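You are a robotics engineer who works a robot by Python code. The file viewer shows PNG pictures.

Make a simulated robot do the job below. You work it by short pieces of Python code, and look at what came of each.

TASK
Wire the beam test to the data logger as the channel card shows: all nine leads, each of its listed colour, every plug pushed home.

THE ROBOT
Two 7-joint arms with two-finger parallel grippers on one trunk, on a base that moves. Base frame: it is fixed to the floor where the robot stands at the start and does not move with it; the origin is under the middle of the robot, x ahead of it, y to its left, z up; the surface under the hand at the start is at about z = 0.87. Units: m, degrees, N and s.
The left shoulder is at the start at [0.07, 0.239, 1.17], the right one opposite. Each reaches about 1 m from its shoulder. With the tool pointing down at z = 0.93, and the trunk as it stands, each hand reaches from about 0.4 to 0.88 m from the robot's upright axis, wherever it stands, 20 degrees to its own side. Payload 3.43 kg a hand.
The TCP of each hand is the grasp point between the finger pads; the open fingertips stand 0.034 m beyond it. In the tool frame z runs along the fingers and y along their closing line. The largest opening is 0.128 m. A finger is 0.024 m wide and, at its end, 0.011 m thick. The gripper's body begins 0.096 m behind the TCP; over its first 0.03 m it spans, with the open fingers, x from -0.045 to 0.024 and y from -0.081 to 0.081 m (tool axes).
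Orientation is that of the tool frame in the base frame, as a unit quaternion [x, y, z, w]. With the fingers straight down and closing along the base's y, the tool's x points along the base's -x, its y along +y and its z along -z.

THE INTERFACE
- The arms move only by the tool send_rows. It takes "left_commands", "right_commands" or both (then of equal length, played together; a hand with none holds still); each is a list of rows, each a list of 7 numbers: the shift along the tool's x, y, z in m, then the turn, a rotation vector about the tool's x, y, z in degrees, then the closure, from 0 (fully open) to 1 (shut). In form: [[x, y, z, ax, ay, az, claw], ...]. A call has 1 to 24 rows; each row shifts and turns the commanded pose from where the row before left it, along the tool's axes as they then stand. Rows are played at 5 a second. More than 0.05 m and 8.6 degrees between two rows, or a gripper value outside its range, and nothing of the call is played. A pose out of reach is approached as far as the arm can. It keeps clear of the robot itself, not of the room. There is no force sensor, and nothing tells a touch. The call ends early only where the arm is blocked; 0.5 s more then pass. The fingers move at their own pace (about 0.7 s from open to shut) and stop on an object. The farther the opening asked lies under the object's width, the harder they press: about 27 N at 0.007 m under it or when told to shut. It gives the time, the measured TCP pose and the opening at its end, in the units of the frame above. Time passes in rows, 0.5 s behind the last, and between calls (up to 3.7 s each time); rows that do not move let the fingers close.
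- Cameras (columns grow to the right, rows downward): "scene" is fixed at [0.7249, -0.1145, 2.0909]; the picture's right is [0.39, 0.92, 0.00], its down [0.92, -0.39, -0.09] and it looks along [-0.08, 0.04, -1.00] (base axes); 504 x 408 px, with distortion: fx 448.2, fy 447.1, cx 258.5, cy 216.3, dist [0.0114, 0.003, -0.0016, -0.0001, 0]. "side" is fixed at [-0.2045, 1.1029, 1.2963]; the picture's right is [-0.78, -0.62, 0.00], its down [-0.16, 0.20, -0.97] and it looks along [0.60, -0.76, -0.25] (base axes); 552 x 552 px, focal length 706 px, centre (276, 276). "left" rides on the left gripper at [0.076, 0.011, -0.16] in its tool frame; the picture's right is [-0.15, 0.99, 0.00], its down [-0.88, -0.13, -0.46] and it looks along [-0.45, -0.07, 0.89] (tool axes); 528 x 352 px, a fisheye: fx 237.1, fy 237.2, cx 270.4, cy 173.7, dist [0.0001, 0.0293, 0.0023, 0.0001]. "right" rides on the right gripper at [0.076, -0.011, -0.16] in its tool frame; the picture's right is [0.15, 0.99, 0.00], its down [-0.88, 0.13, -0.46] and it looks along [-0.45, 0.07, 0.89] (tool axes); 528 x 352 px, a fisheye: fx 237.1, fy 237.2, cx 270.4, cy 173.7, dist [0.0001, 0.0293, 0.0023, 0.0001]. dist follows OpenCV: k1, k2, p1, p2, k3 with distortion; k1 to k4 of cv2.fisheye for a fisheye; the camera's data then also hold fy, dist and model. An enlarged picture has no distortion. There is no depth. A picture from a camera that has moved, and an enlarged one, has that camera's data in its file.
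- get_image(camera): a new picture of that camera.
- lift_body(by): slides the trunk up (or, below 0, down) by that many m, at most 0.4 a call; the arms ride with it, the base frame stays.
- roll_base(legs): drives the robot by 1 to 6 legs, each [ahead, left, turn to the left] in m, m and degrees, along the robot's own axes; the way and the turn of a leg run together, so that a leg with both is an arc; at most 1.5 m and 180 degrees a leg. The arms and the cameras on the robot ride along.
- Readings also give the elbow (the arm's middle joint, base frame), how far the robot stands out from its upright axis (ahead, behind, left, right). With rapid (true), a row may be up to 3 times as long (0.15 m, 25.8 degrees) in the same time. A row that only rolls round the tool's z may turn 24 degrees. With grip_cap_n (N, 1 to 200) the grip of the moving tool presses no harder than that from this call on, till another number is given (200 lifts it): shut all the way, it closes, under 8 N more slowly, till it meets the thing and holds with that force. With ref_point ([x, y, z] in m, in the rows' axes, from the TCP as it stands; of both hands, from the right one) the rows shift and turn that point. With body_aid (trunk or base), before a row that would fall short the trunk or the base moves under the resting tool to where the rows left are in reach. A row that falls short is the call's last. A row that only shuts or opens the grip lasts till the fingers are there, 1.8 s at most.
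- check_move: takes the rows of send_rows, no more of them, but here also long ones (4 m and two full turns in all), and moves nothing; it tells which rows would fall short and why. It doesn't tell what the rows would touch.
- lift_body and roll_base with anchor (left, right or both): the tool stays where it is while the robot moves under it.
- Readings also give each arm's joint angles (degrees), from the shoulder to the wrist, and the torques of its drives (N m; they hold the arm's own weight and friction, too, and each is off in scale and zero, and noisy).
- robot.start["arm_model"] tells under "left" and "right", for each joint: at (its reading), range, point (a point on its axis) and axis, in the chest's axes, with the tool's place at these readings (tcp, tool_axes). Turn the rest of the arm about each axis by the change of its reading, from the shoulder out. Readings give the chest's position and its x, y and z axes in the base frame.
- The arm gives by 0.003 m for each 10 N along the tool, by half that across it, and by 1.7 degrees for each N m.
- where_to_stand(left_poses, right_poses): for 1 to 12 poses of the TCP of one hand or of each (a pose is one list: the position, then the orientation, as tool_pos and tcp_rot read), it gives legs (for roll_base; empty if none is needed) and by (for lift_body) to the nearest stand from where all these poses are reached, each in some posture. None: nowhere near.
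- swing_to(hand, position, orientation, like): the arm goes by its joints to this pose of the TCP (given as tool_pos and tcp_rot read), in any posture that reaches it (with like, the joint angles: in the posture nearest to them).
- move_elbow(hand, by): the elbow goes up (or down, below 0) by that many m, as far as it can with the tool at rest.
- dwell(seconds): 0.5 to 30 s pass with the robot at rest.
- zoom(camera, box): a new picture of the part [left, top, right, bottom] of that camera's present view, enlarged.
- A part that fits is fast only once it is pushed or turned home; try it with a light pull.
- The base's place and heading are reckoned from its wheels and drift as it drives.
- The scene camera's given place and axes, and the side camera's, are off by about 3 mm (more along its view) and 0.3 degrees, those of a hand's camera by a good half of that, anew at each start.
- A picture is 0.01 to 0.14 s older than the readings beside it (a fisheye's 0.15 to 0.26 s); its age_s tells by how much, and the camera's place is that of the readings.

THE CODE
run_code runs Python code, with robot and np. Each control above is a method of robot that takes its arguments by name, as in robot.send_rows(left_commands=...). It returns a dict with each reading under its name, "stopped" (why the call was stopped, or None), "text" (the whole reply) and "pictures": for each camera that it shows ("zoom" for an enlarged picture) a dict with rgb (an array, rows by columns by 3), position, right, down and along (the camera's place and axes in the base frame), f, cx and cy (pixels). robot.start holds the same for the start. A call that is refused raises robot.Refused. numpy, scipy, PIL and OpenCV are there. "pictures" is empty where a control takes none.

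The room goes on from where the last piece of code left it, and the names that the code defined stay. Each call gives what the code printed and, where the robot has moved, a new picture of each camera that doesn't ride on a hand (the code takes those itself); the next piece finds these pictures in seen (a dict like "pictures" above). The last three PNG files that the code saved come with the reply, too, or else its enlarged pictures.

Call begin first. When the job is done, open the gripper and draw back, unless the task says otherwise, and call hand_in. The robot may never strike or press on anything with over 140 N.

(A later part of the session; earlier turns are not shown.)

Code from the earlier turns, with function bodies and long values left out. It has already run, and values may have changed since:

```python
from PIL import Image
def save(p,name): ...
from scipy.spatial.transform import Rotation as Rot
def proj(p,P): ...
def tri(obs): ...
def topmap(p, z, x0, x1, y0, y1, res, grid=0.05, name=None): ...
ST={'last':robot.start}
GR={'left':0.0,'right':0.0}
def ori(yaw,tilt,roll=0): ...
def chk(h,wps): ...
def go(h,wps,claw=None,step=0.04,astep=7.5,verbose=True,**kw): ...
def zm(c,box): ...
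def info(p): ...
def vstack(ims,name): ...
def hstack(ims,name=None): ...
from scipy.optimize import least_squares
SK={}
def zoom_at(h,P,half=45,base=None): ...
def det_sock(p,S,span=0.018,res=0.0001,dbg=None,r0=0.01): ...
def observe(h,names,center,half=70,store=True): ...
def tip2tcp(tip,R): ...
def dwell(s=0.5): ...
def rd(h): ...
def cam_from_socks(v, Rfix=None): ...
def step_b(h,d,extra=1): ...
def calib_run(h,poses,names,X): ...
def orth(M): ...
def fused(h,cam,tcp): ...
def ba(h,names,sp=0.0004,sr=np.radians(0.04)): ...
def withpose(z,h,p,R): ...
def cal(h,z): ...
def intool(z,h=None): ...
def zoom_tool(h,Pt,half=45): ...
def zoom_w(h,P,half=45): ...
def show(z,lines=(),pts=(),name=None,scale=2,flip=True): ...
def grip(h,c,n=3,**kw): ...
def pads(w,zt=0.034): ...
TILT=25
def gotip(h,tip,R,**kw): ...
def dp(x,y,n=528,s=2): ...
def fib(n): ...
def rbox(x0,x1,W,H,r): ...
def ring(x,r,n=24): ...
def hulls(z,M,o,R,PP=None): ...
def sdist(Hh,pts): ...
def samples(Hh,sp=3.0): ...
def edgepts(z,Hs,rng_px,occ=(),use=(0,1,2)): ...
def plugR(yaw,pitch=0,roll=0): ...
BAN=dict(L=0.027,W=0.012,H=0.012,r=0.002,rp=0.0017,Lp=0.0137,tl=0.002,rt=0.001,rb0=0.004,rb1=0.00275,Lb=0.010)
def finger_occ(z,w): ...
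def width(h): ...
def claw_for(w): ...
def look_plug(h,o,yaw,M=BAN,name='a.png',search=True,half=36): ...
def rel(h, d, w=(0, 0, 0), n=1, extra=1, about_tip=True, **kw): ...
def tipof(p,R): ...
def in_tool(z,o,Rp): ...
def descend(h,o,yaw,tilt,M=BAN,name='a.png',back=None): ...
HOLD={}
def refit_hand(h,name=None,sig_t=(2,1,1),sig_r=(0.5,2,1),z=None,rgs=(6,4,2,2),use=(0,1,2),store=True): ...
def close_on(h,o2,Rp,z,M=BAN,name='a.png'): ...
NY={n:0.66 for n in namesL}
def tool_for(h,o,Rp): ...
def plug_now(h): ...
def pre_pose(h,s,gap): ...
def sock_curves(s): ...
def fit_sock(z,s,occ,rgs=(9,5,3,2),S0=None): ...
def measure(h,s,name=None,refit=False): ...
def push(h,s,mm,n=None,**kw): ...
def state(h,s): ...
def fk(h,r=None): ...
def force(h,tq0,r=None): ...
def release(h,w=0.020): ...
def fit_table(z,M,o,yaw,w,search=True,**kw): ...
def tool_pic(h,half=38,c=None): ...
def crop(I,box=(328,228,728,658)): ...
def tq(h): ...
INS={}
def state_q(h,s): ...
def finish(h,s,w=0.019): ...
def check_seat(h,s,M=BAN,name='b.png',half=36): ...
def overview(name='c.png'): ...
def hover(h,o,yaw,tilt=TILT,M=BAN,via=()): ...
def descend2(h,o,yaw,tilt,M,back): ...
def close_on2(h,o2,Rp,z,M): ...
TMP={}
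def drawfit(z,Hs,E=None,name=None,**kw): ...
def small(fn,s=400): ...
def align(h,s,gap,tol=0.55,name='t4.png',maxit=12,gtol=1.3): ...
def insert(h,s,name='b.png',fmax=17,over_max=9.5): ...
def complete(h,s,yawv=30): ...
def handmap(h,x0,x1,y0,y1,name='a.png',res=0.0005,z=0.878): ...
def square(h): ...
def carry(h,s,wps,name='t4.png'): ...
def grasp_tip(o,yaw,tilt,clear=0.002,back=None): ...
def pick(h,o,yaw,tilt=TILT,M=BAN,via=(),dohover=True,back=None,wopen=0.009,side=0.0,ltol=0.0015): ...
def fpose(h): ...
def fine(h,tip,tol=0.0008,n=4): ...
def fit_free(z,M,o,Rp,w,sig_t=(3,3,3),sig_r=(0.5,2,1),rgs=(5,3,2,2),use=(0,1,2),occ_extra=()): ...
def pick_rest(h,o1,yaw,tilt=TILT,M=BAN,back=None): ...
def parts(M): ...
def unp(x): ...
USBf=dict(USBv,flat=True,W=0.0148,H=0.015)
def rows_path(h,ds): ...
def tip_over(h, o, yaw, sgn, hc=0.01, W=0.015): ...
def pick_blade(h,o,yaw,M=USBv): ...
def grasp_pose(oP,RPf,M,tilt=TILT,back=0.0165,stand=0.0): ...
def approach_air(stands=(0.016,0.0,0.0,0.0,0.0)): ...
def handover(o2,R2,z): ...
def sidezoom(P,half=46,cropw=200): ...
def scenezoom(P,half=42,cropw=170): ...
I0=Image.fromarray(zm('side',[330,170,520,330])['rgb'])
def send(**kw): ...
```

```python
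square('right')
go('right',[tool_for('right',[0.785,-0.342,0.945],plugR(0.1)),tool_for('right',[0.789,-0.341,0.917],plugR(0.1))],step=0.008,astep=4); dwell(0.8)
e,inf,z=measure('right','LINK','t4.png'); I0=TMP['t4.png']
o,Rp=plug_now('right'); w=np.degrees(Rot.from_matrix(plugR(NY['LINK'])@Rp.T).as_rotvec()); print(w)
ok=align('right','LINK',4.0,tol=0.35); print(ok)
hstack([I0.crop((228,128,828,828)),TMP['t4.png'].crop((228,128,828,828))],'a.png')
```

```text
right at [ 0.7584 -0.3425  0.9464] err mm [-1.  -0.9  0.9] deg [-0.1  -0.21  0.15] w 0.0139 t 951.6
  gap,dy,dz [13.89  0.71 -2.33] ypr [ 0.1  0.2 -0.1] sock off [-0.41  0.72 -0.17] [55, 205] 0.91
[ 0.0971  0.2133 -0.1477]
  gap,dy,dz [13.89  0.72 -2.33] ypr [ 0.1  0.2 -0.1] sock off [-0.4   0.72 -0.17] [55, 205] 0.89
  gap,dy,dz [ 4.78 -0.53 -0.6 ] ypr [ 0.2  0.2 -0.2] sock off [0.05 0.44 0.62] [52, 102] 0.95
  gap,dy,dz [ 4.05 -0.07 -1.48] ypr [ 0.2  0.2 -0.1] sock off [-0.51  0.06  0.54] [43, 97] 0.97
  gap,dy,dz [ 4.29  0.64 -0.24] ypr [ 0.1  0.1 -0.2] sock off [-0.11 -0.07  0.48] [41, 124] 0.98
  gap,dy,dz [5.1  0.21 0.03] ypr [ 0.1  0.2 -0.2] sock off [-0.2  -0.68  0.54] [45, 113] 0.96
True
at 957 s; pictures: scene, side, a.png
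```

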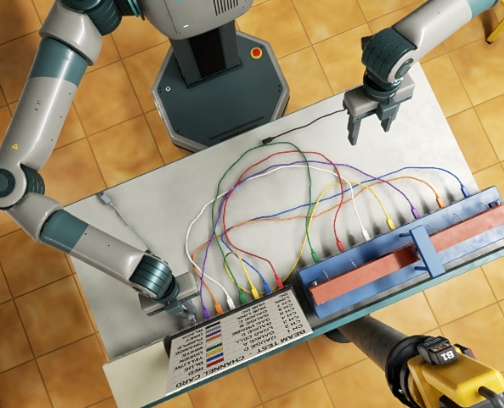

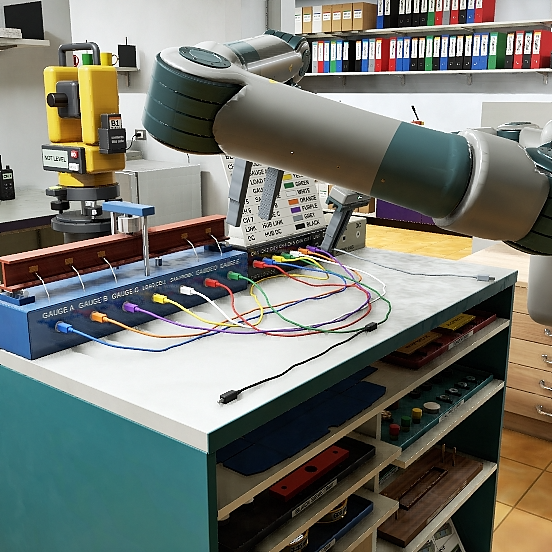

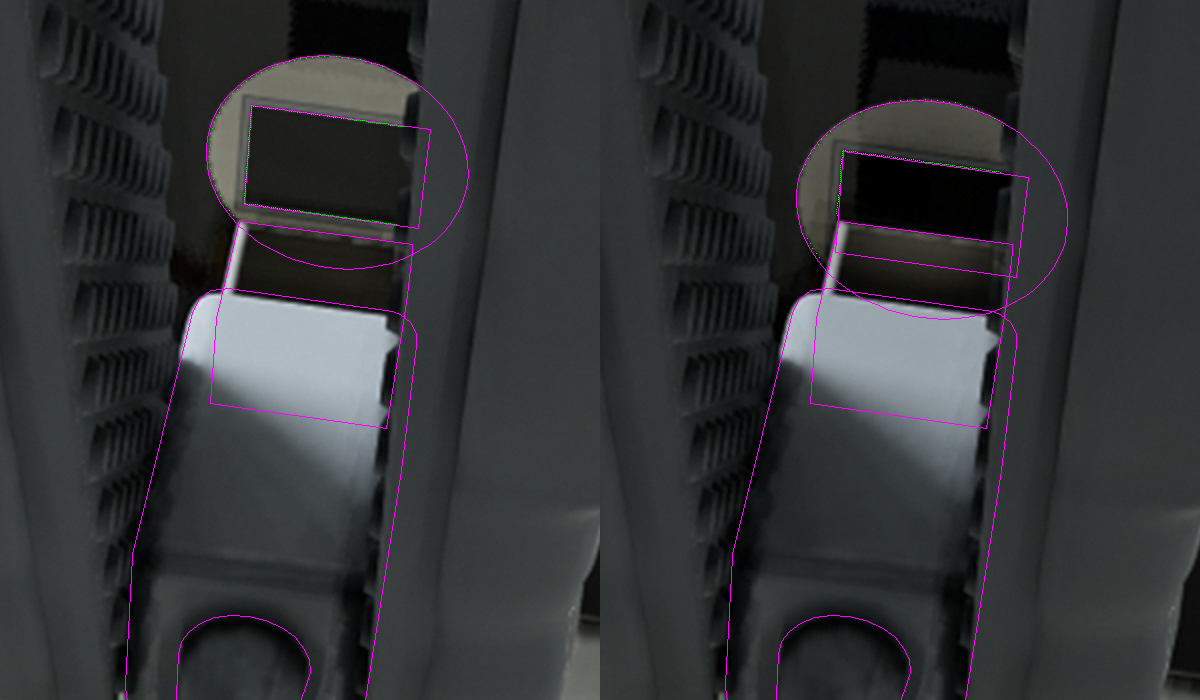

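```python
ok=insert('right','LINK')
```

```text
cmd 7.1 gap 10.9 lag 0.3 dy 0.8 dz 0.9 F [ 1.1  0.5 -2.1]
  cmd 10.6 gap 7.0 lag -0.1 dy 0.2 dz 0.2 F [ 3.   0.  -2.5]
  cmd 15.6 gap 5.0 lag 2.9 dy 0.7 dz 0.4 F [ 8.4 -2.  -0.4]
  cmd 20.6 gap 0.8 lag 3.7 dy 1.0 dz 0.3 F [ 7.9 -1.  -0. ]
  cmd 22.8 gap 0.5 lag 5.6 dy 0.5 dz -0.2 F [12.8 -2.1 -0.1]
HOME
at 964 s; pictures: scene, side, b.png
```

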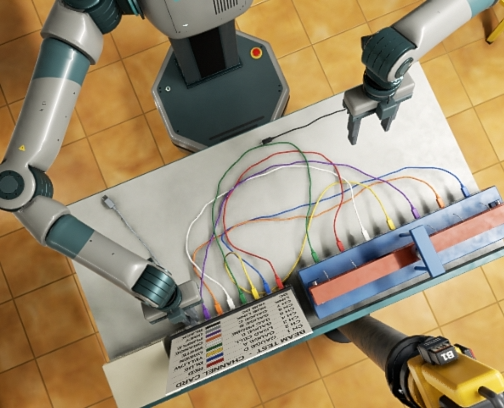

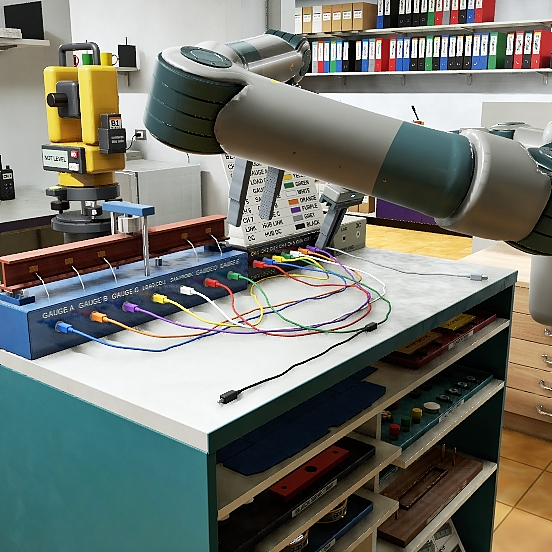

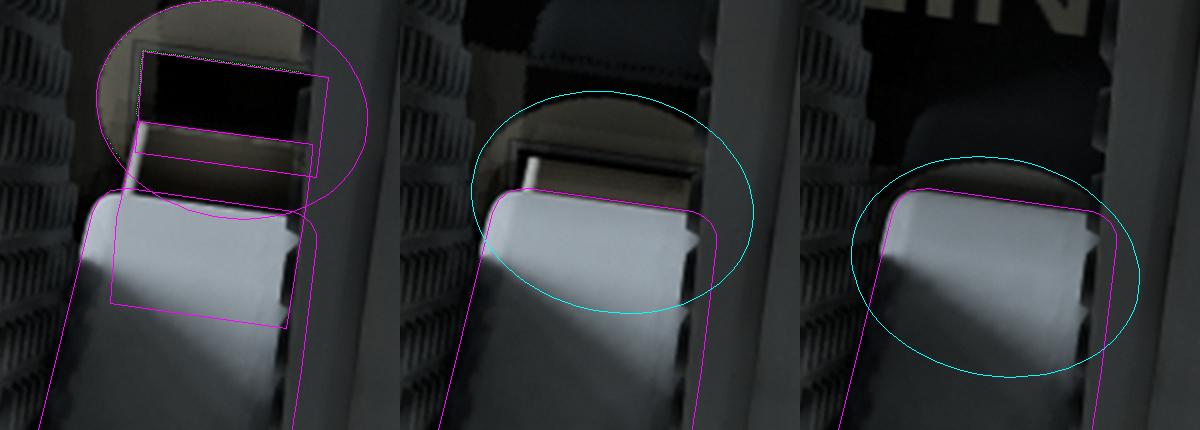

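```python
def more(h,s,mm):
    I=INS[h]; push(h,s,mm); I['cmd']+=mm; im,e,z=state_q(h,s); I['lag']=e[0]-(I['g0']-I['cmd']); print('  gap %.1f lag %.1f F'%(e[0],I['lag']),force(h,I['t0'])); return crop(im)
I1=more('right','LINK',2.5)
print(finish('right','LINK')); grip('right',claw_for(0.06),2)
gotip('right',SK['LINK']+[-0.06,-0.03,0.06],ori(25,20)); I=check_seat('right','LINK',USBf,name='t5.png')
hstack([I1,I.crop((178,178,878,878))],'b.png')
```

```text
gap 0.2 lag 7.8 F [18.  -2.5  0. ]
  light pull: gap 0.4 F [ 1.6  1.6 -1.9]
True
right at [ 0.7441 -0.3755  1.0077] err mm [0.1 0.4 0.3] deg [-0.01 -0.26 -1.33] w 0.0597 t 974.0
at 974 s; pictures: scene, side, b.png
```

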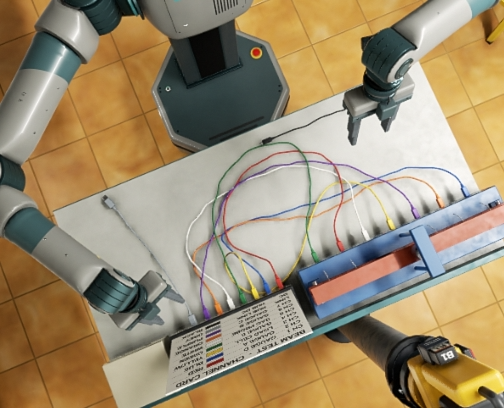

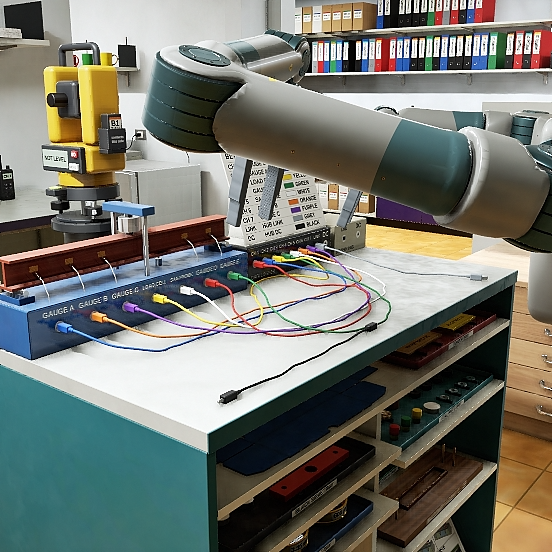

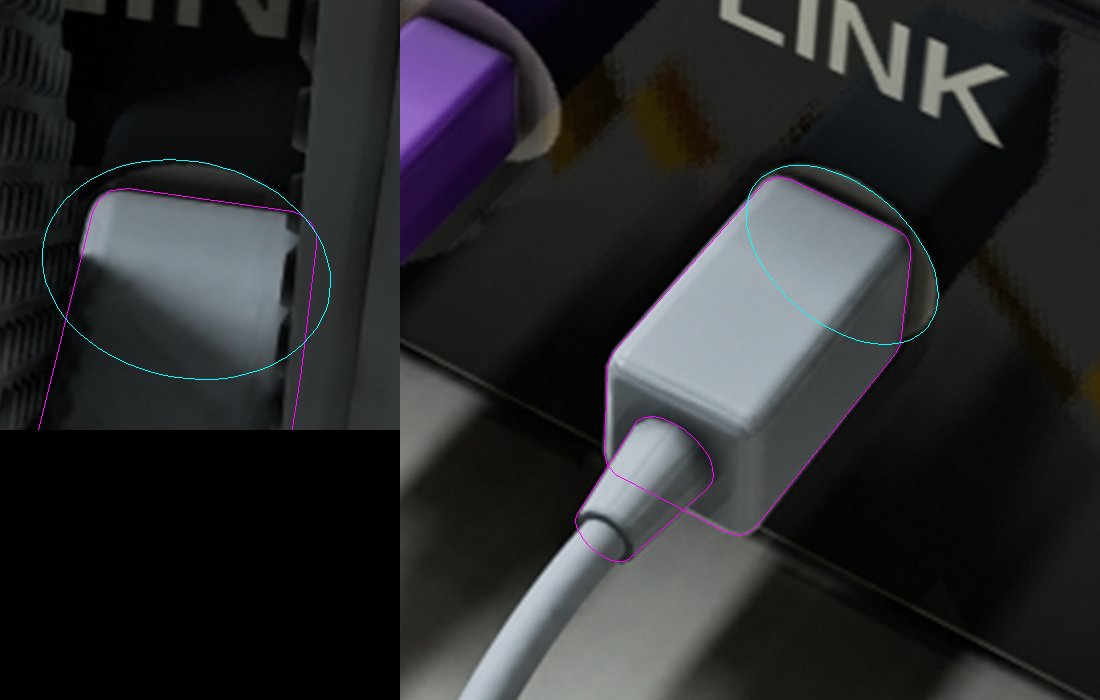

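```python
grip('right',0.1,3)
ob={'HLINK':[],'HDC':[]}
for tip,yw,tl in [([0.75,-0.50,0.95],0,25),([0.73,-0.50,0.925],0,45),([0.73,-0.45,0.96],-30,25),([0.76,-0.50,0.96],-5,8),([0.73,-0.45,0.94],-30,45),([0.75,-0.52,0.935],0,30)]:
    gotip('right',tip,ori(yw,tl),verbose=False); dwell(0.7)
    z=zoom_w('right',[0.814,-0.504,0.915],60); occ=finger_occ(z,width('right'))
    for s in ob:
        S,inf=fit_sock(z,s,occ,rgs=(7,5,3,2)); print(s,np.round(inf['x'],2),inf['n'],round(inf['inl'],2))
        if inf['inl']>0.8 and sum(inf['n'])>100: ob[s].append((z,proj(z,S)))
for s in ob: print(s,tri(ob[s]))
print(chk('right',[([0.6,-0.45,1.0],ori(-90,20)),([0.45,-0.42,0.96],ori(-170,TILT)),([0.445,-0.42,0.91],ori(-175,TILT))]))
```

```text
HLINK [ 0.83 -0.73  0.02] [65, 140] 0.99
HDC [ 0.49 -0.47  0.06] [67, 68] 1.0
HLINK [ 0.65 -0.83 -0.08] [68, 145] 1.0
HDC [ 0.29 -0.54 -0.07] [70, 71] 1.0
HLINK [ 0.54 -0.49  0.18] [59, 130] 0.98
HDC [-0.   -0.72  0.29] [54, 55] 1.0
HLINK [ 0.67 -0.49  0.23] [60, 133] 1.0
HDC [ 0.36 -0.08  0.18] [61, 62] 1.0
HLINK [ 1.18 -0.18  0.02] [65, 139] 0.99
HDC [ 0.78 -0.06  0.15] [57, 58] 1.0
HLINK [ 0.84 -1.55 -0.05] [69, 146] 1.0
HDC [ 0.47 -1.27 -0.03] [70, 72] 1.0
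HLINK (array([ 0.8141, -0.4683,  0.915 ]), [array([-0.4,  0. ]), array([0.2, 0.3]), array([ 0.8, -0.7]), array([ 0.2, -0.3]), array([-1.1, -1.7]), array([-0.4,  2.5])])
HDC (array([ 0.814 , -0.538 ,  0.9153]), [array([-0.4, -0.2]), array([0.3, 0.1]), array([0.9, 0.2]), array([ 0.3, -1. ]), array([-0.8, -1.3]), array([-0.7,  2.2])])
every row is in reach
at 989 s; pictures: scene, side, 1693_zoom.png, 1696_zoom.png, 1699_zoom.png
```

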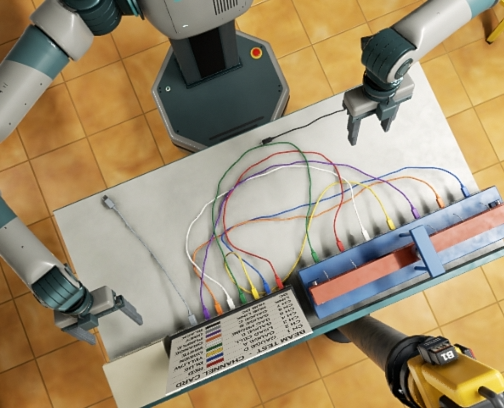

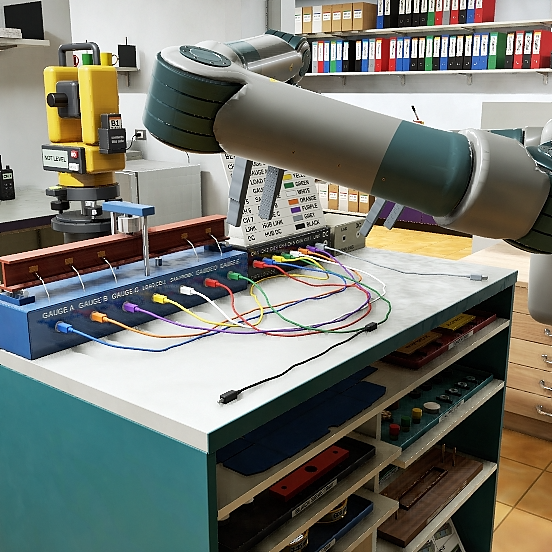

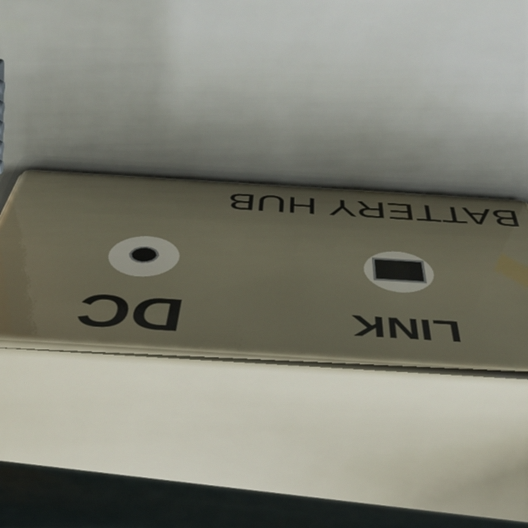

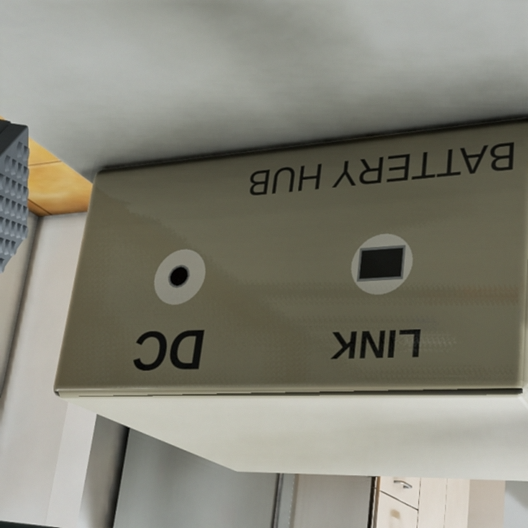

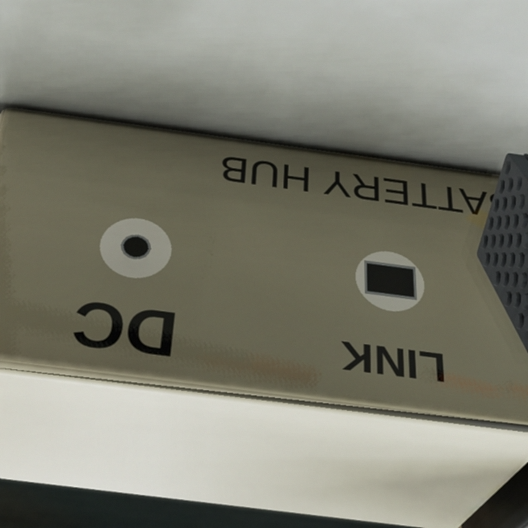

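```python
SK['HLINK']=np.array([0.8142,-0.4683,0.9151]); SK['HDC']=np.array([0.8142,-0.5380,0.9152]); NY['HLINK']=NY['HDC']=0.0
GR['right']=0.4
go('right',[([0.66,-0.48,1.02],ori(-30,20)),([0.58,-0.45,1.02],ori(-100,20)),([0.47,-0.42,0.99],ori(-170,20))],step=0.03); dwell(0.7)
z=zoom_w('right',[0.44,-0.42,0.878],60); topmap(z,0.878,0.37,0.53,-0.50,-0.34,0.0002,grid=0.01,name='a.png'); show(z,name='b.png',scale=1)
print(ST['last']['right_joint angles'])
```

```text
right at [ 0.4672 -0.4198  0.991 ] err mm [-2.8  0.2  1. ] deg [-0.27 -0.13  0.3 ] w 0.0769 t 995.3
[112.5, 63.7, -112.5, 109.3, -70.8, 101.4, 33.7]
at 996 s; pictures: scene, side, a.png, b.png
```

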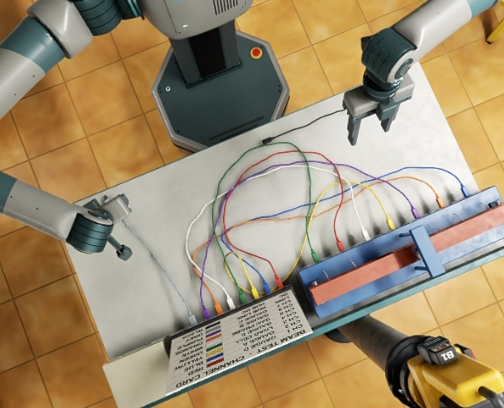

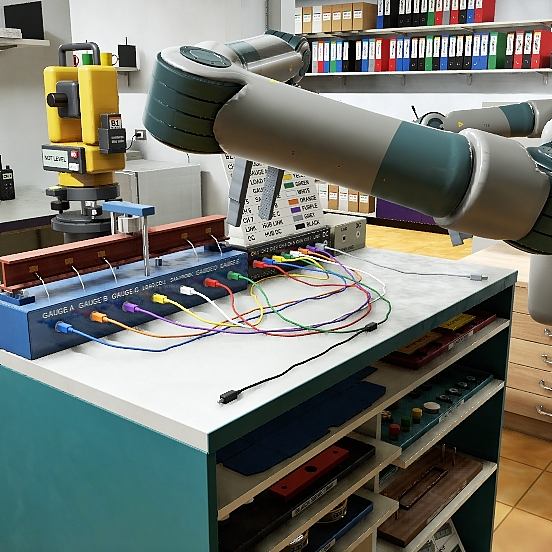

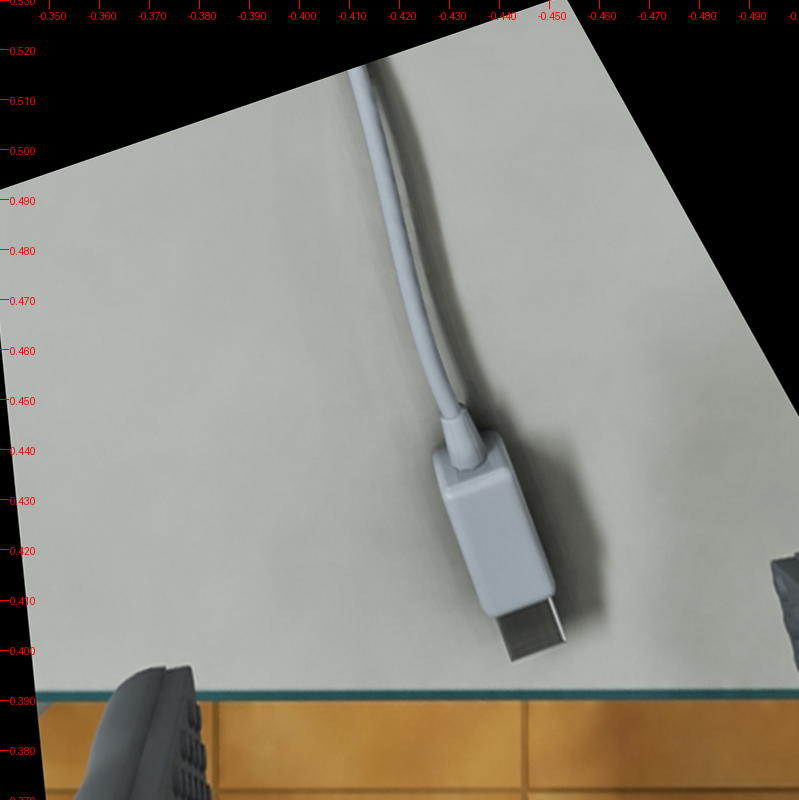

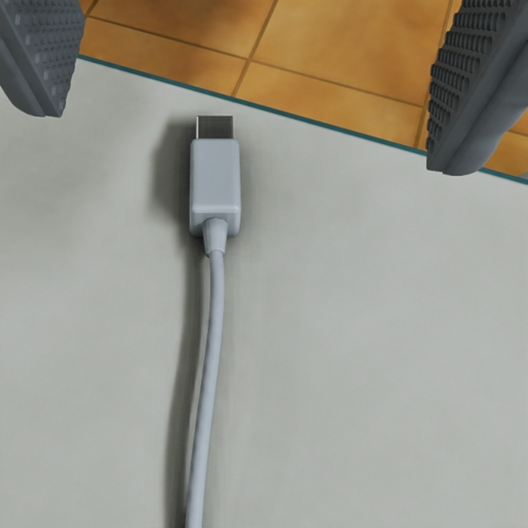

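```python
pick('right',[0.4135,-0.4435],-160,M=USBf)
square('right')
go('right',[tool_for('right',p,plugR(y)) for p,y in [([0.45,-0.465,0.925],-145),([0.51,-0.50,0.93],-115),([0.59,-0.53,0.935],-75),([0.68,-0.515,0.935],-30),([0.76,-0.472,0.925],0)]],step=0.015,astep=5); dwell(0.8)
save(zm('side',[300,200,460,330]),'b.png')
```

```text
plug [ 0.413  -0.442   0.8779] -160.0 n 260 inl 0.82
  top colour [126. 136. 143.]
  2nd look [ 0.413 -0.443  0.878] -159.7 inl 0.88 281 [ 0.5 -0.7 -2.2]
  err along,side,up [ 0.7 -2.9 -4.3] plug z 0.8786 inl 0.91 288
  err along,side,up [-1.1 -0.6  0.4] plug z 0.8784 inl 0.84 290
  width 0.0137
  in hand o [-13.5  -0.1  39.2] dx [ 0.48 -0.54  0.12 -0.1  -0.54 -0.66] sd [0.25 0.04 0.22 0.26 0.19 0.07] ypr [-160.8    0.6   -0.3] inl 0.9 120
  in hand o [-13.4   0.1  39. ] dx [-0.17  0.22  0.12 -0.06 -0.85  0.31] sd [0.24 0.04 0.21 0.26 0.17 0.07] ypr [-160.4    1.5   -0.4] inl 0.92 125
right at [ 0.7313 -0.471   0.9593] err mm [-1.   1.5  3.8] deg [-0.05 -0.21  0.02] w 0.0137 t 1013.3
at 1014 s; pictures: scene, side, a.png, b.png
```

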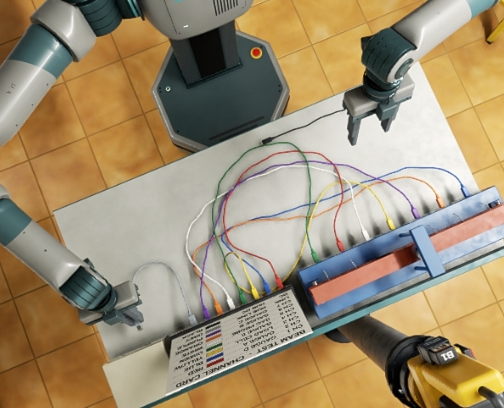

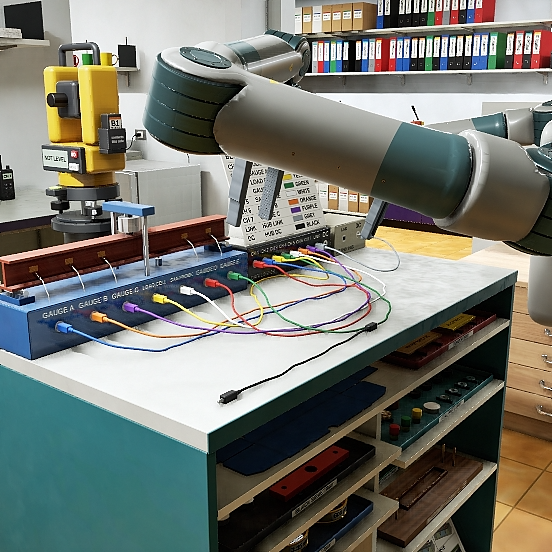

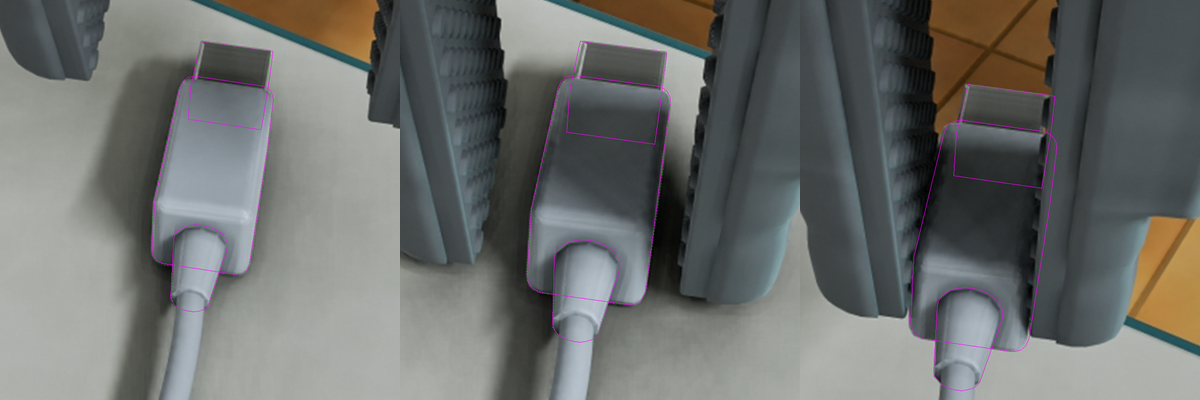

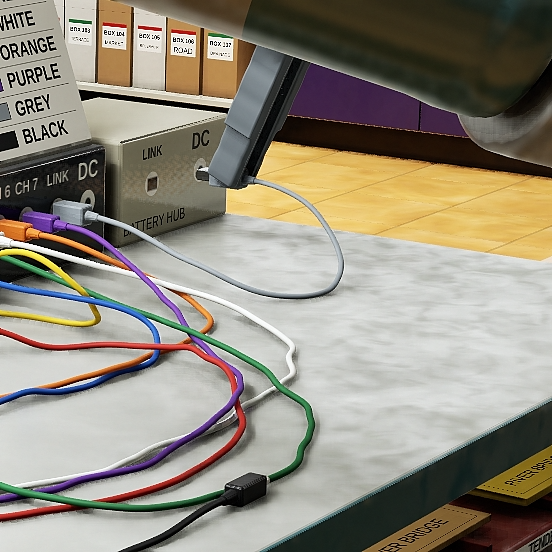

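```python
H=HOLD['right']; tipb=H['o']+H['R'][:,0]*0.0126; H['R']=H['R']@Rot.from_euler('y',1.2,degrees=True).as_matrix(); H['o']=tipb-H['R'][:,0]*0.0126
print(np.degrees(np.arctan2(H['R'][2,0],-H['R'][0,0])))
go('right',[pre_pose('right','HLINK',0.025),pre_pose('right','HLINK',0.011)],step=0.008,astep=4); dwell(0.8)
e,inf,z=measure('right','HLINK','t4.png'); I0=TMP['t4.png']
ok=align('right','HLINK',4.0,tol=0.35); print(ok)
hstack([I0.crop((228,128,828,828)),TMP['t4.png'].crop((228,128,828,828))],'a.png')
```

```text
24.531284983268726
right at [ 0.7625 -0.4677  0.9431] err mm [ 0.3  1.1 -1.7] deg [-0.02  0.05 -0.09] w 0.0137 t 1015.4
  gap,dy,dz [11.01 -1.08  2.  ] ypr [-0.  0.  0.] sock off [ 0.38  0.36 -0.16] [58, 184] 0.98
  gap,dy,dz [11.01 -1.08  1.99] ypr [-0.  0.  0.] sock off [ 0.39  0.36 -0.18] [58, 184] 0.98
  gap,dy,dz [ 3.76 -0.48  1.22] ypr [-0. -0.  0.] sock off [-0.62  0.22  0.21] [42, 108] 0.98
  gap,dy,dz [ 3.56  0.1  -0.1 ] ypr [-0.  0. -0.] sock off [-0.23  0.37  0.17] [39, 105] 0.99
True
at 1019 s; pictures: scene, side, a.png
```

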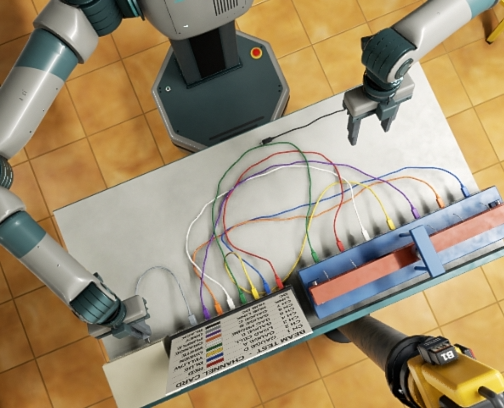

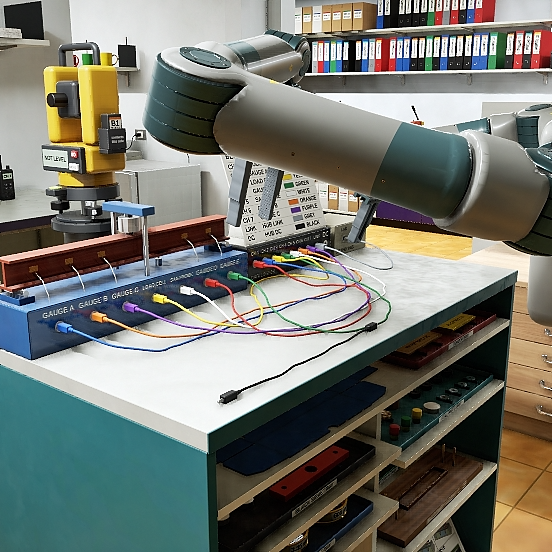

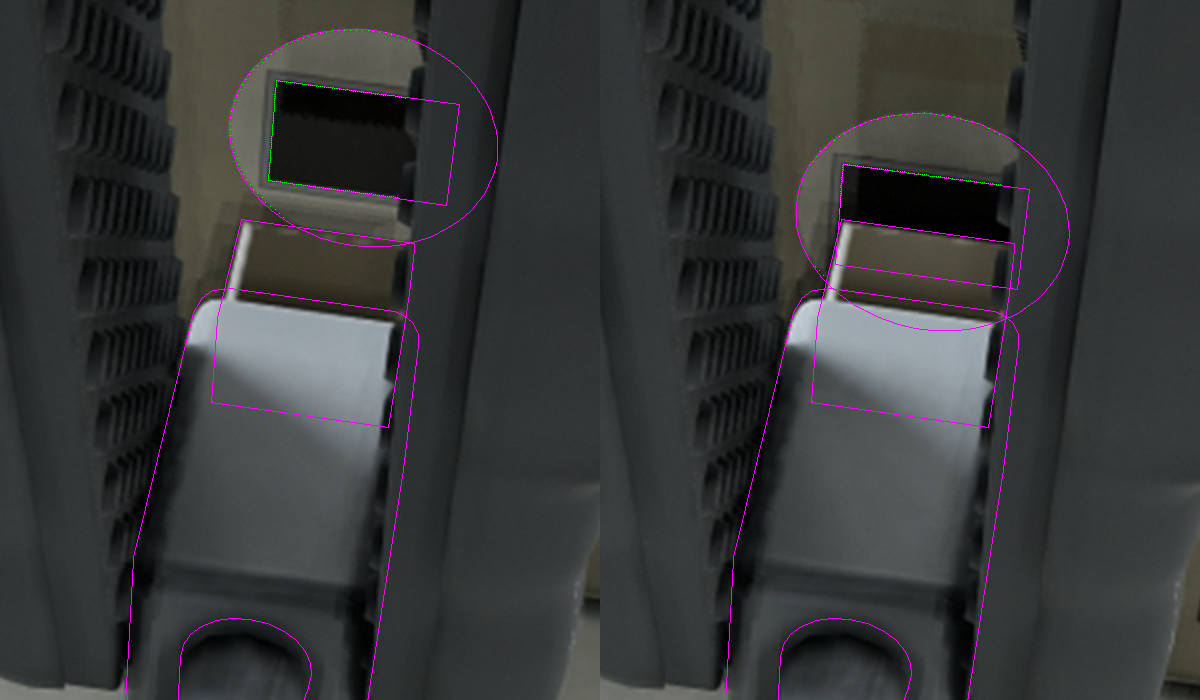

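```python
ok=insert('right','HLINK')
```

```text
cmd 5.6 gap 11.1 lag 0.5 dy -0.4 dz -0.5 F [-0.2 -0.   0.6]
  cmd 9.1 gap 10.4 lag 3.3 dy -1.2 dz -1.1 F [ 3.   0.  -0.6]
  cmd 14.1 gap 5.6 lag 3.5 dy 0.1 dz -1.4 F [ 6.2 -0.9  0.4]
  cmd 19.1 gap 1.0 lag 3.9 dy -0.7 dz -0.9 F [ 6.6 -0.7 -0.8]
  cmd 21.3 gap 0.3 lag 5.4 dy -0.0 dz -1.6 F [ 9.4 -2.2 -0.5]
HOME
at 1026 s; pictures: scene, side, b.png
```

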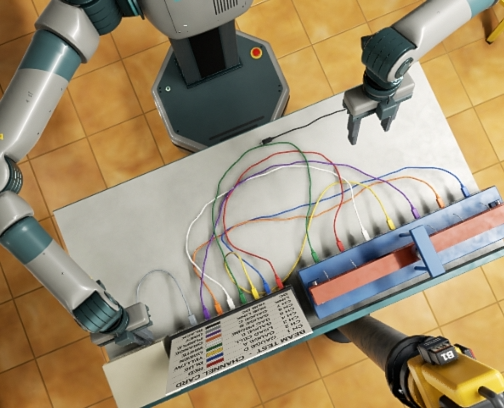

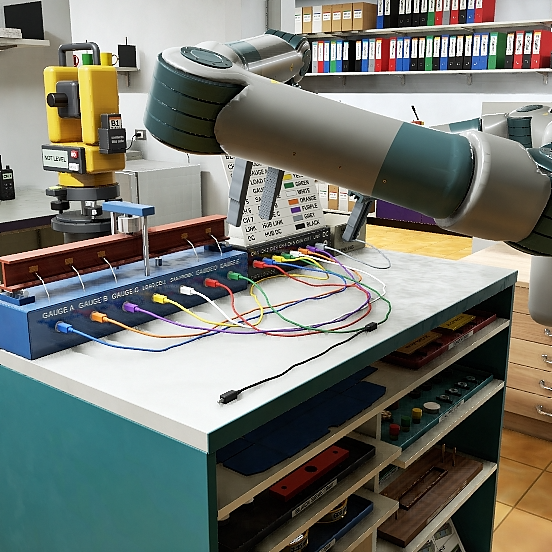

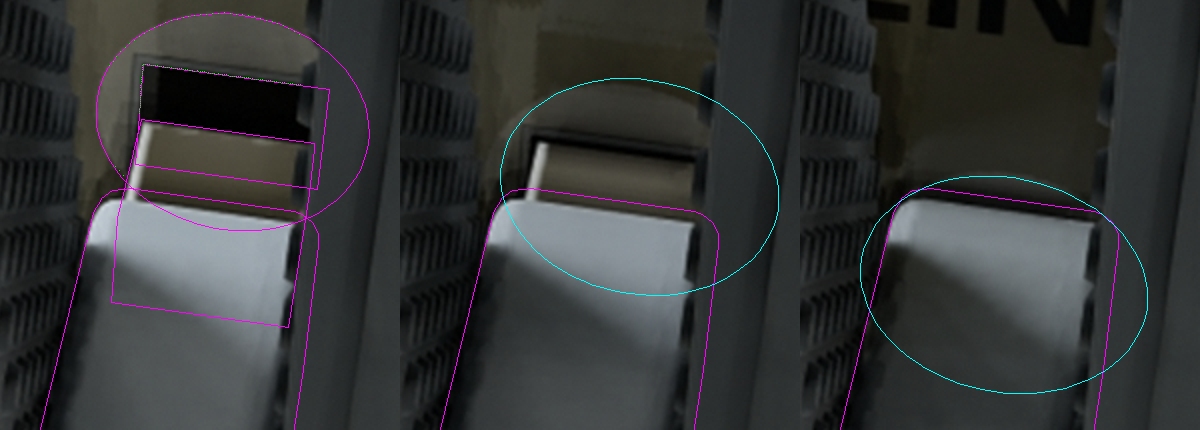

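```python
I1=more('right','HLINK',2.5); I2=more('right','HLINK',1.5)
print(finish('right','HLINK')); grip('right',claw_for(0.06),2)
gotip('right',SK['HLINK']+[-0.06,0.026,0.06],ori(-35,20)); I=check_seat('right','HLINK',USBf,name='t5.png')
hstack([I1,I2,I.crop((178,178,878,878))],'b.png')
```

```text
gap -0.3 lag 7.3 F [14.  -2.5 -0.3]
  gap 0.7 lag 9.8 F [18.7 -3.2  0.1]
  light pull: gap -0.5 F [-2.8  2.  -2.1]
True
right at [ 0.7469 -0.4348  1.0055] err mm [ 2.2  0.8 -1.5] deg [-0.13  0.01  0.24] w 0.06 t 1037.3
at 1038 s; pictures: scene, side, b.png
```

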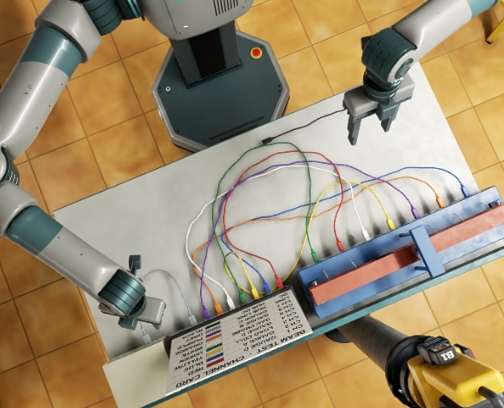

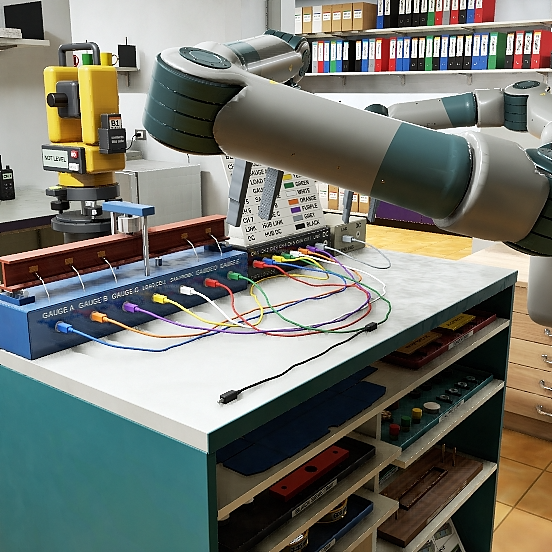

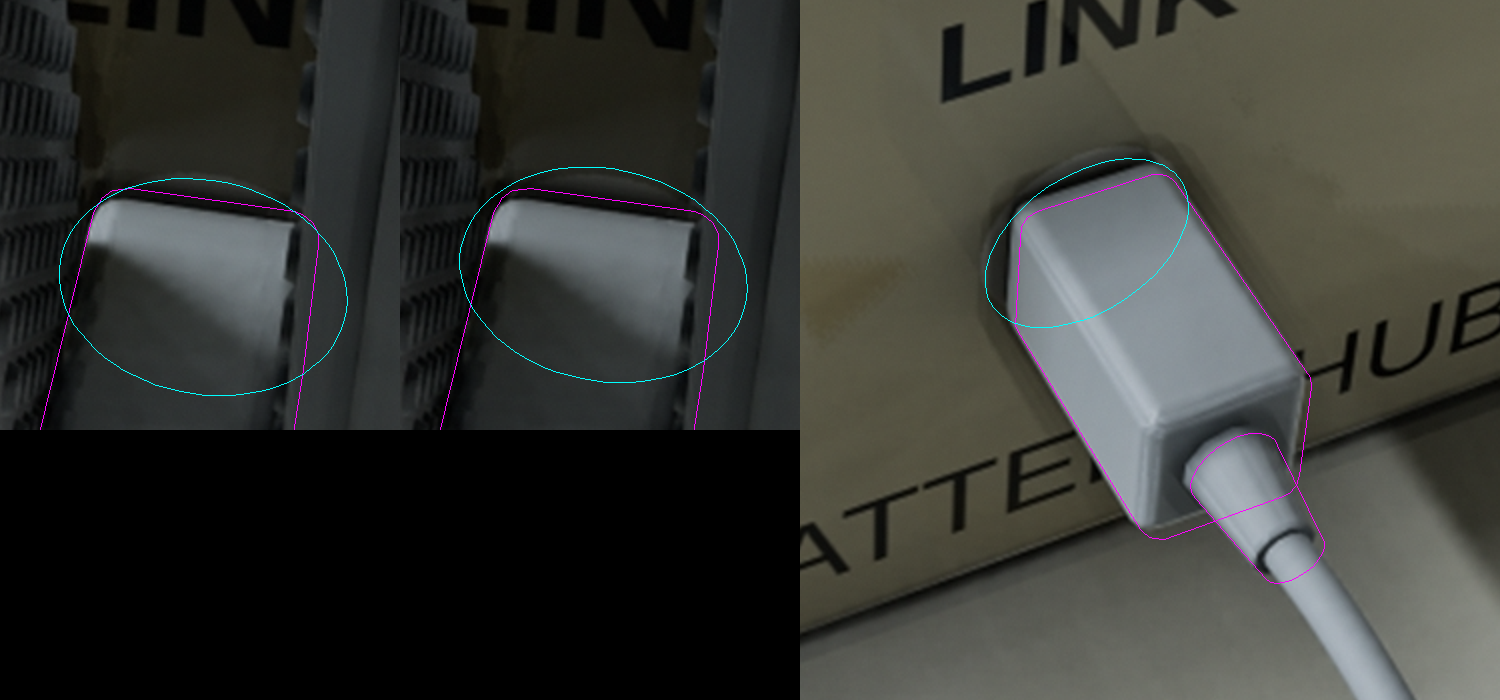

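```python
go('left',[([0.50,0.42,1.08],ori(60,15))],verbose=False)
print(chk('right',[([0.60,-0.3,1.05],ori(-50,20)),([0.45,0.0,1.0],ori(-90,TILT)),([0.43,0.045,0.905],ori(-90,TILT)),([0.43,0.14,0.905],ori(-90,TILT))]))
GR['right']=0.4
go('right',[([0.62,-0.36,1.05],ori(-50,20)),([0.46,-0.05,1.02],ori(-90,20)),([0.435,0.03,0.96],ori(-90,TILT))],step=0.03); dwell(0.7)
bB=zoom_w('right',[0.433,0.028,0.877],38)
z=zoom_w('right',[0.44,0.03,0.878],85); topmap(z,0.875,0.38,0.52,-0.08,0.14,0.0002,grid=0.01,name='a.png'); show(bB,name='b.png')
print(ST['last']['right_joint angles'])
```

```text
every row is in reach
right at [0.4353 0.0312 0.9628] err mm [0.3 1.2 2.8] deg [ 0.09  0.06 -0.1 ] w 0.077 t 1046.3
[112.2, -4.2, -110.5, 106.4, -67.9, 88.0, 11.6]
at 1047 s; pictures: scene, side, a.png, b.png
```

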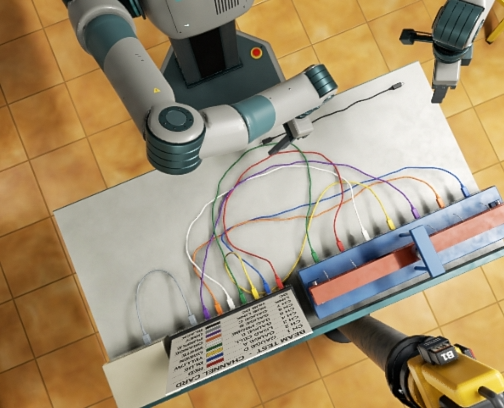

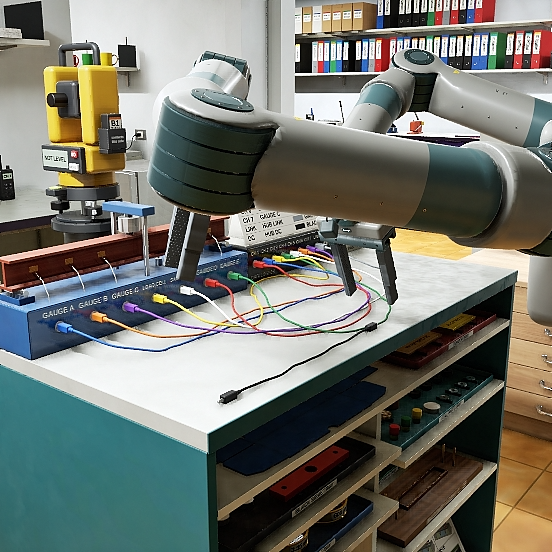

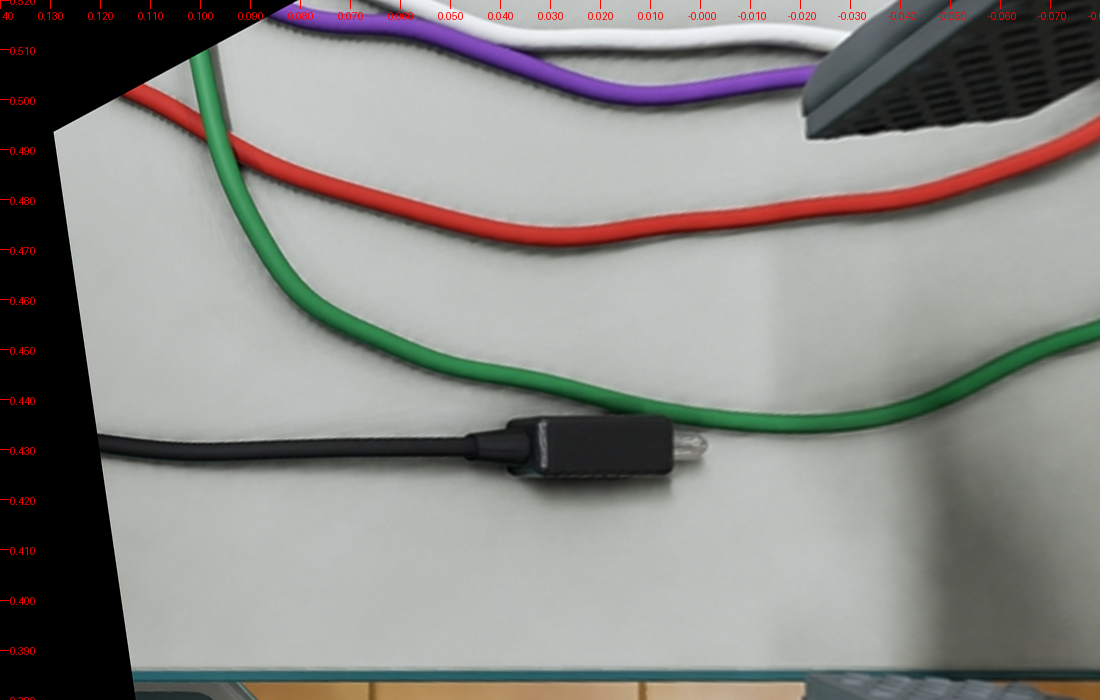

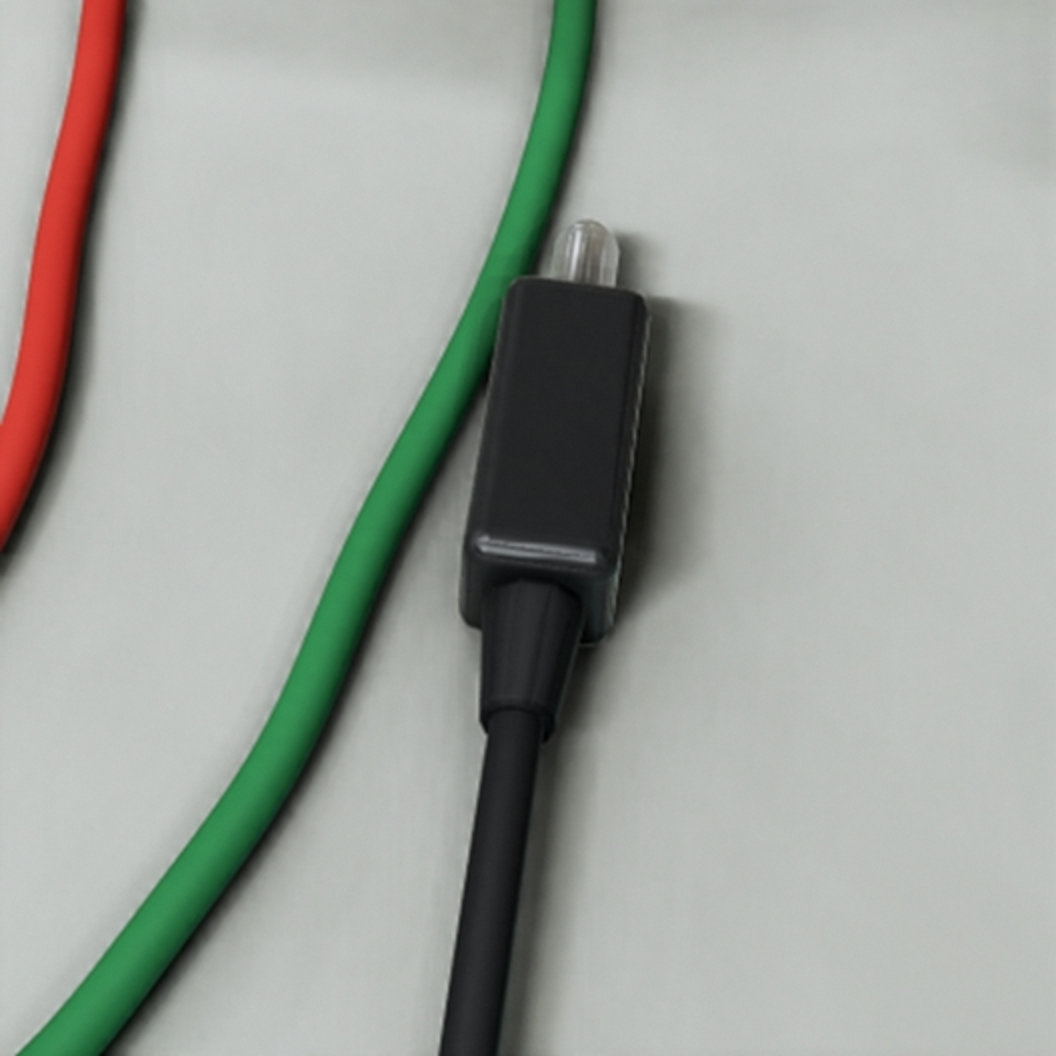

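```python
gotip('right',[0.425,0.02,0.925],ori(-30,10)); dwell(0.7); bA=zoom_w('right',[0.431,0.02,0.877],38)
DCM=dict(BAN,rp=0.00265,Lp=0.0105,tl=0.002,rt=0.0017)
keys=['L','W','H','rp','Lp','tl','rt']; nk=len(keys)
o=np.array([0.4308,0.0095,0.8764]); x=np.r_[o*1000,-90.0,[DCM[k]*1000 for k in keys],0,0,0]; x0=x.copy()
def unp(x):
    M=dict(DCM); M.update({k:v/1000 for k,v in zip(keys,x[4:4+nk])}); return M,x[:3]/1000,plugR(x[3])
for rg in [8,6,5,4,3,2.5,2]:
    M,o,R=unp(x); Es=[edgepts(bA,hulls(bA,M,o,R),rg),edgepts(bB,hulls(bB,M,o+x[-3:]/1000,R),rg)]
    def f(x):
        M,o,R=unp(x); r=[x[-3:]/0.6,(x[4:4+nk]-x0[4:4+nk])*np.array([15,15,15,2,1,2,2])]
        for z,E,dd in zip((bA,bB),Es,(0,x[-3:]/1000)):
            r+=[sdist(Hh,e)*2 for Hh,e in zip(hulls(z,M,o+dd,R),E) if len(e)]
        return np.concatenate(r)
    x=least_squares(f,x,loss='soft_l1',f_scale=1.0).x
print(x); M,o,R=unp(x); print({k:round(float(M[k])*1000,2) for k in keys})
hstack([drawfit(bA,hulls(bA,M,o,R),Es[0]).crop((178,178,878,878)),drawfit(bB,hulls(bB,M,o+x[-3:]/1000,R),Es[1]).crop((178,128,878,828))],'a.png')
```

```text
right at [0.4204 0.0196 0.956 ] err mm [ 0.5 -3.4 -2.5] deg [-0.11 -0.19  0.09] w 0.077 t 1049.2
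[430.8435  10.788  877.6482 -89.4031  26.6854  12.2307  12.79     2.7566  11.214    2.0001   2.7566   0.2608  -2.4873  -3.9566]
{'L': 26.69, 'W': 12.23, 'H': 12.79, 'rp': 2.76, 'Lp': 11.21, 'tl': 2.0, 'rt': 2.76}
at 1050 s; pictures: scene, side, a.png
```

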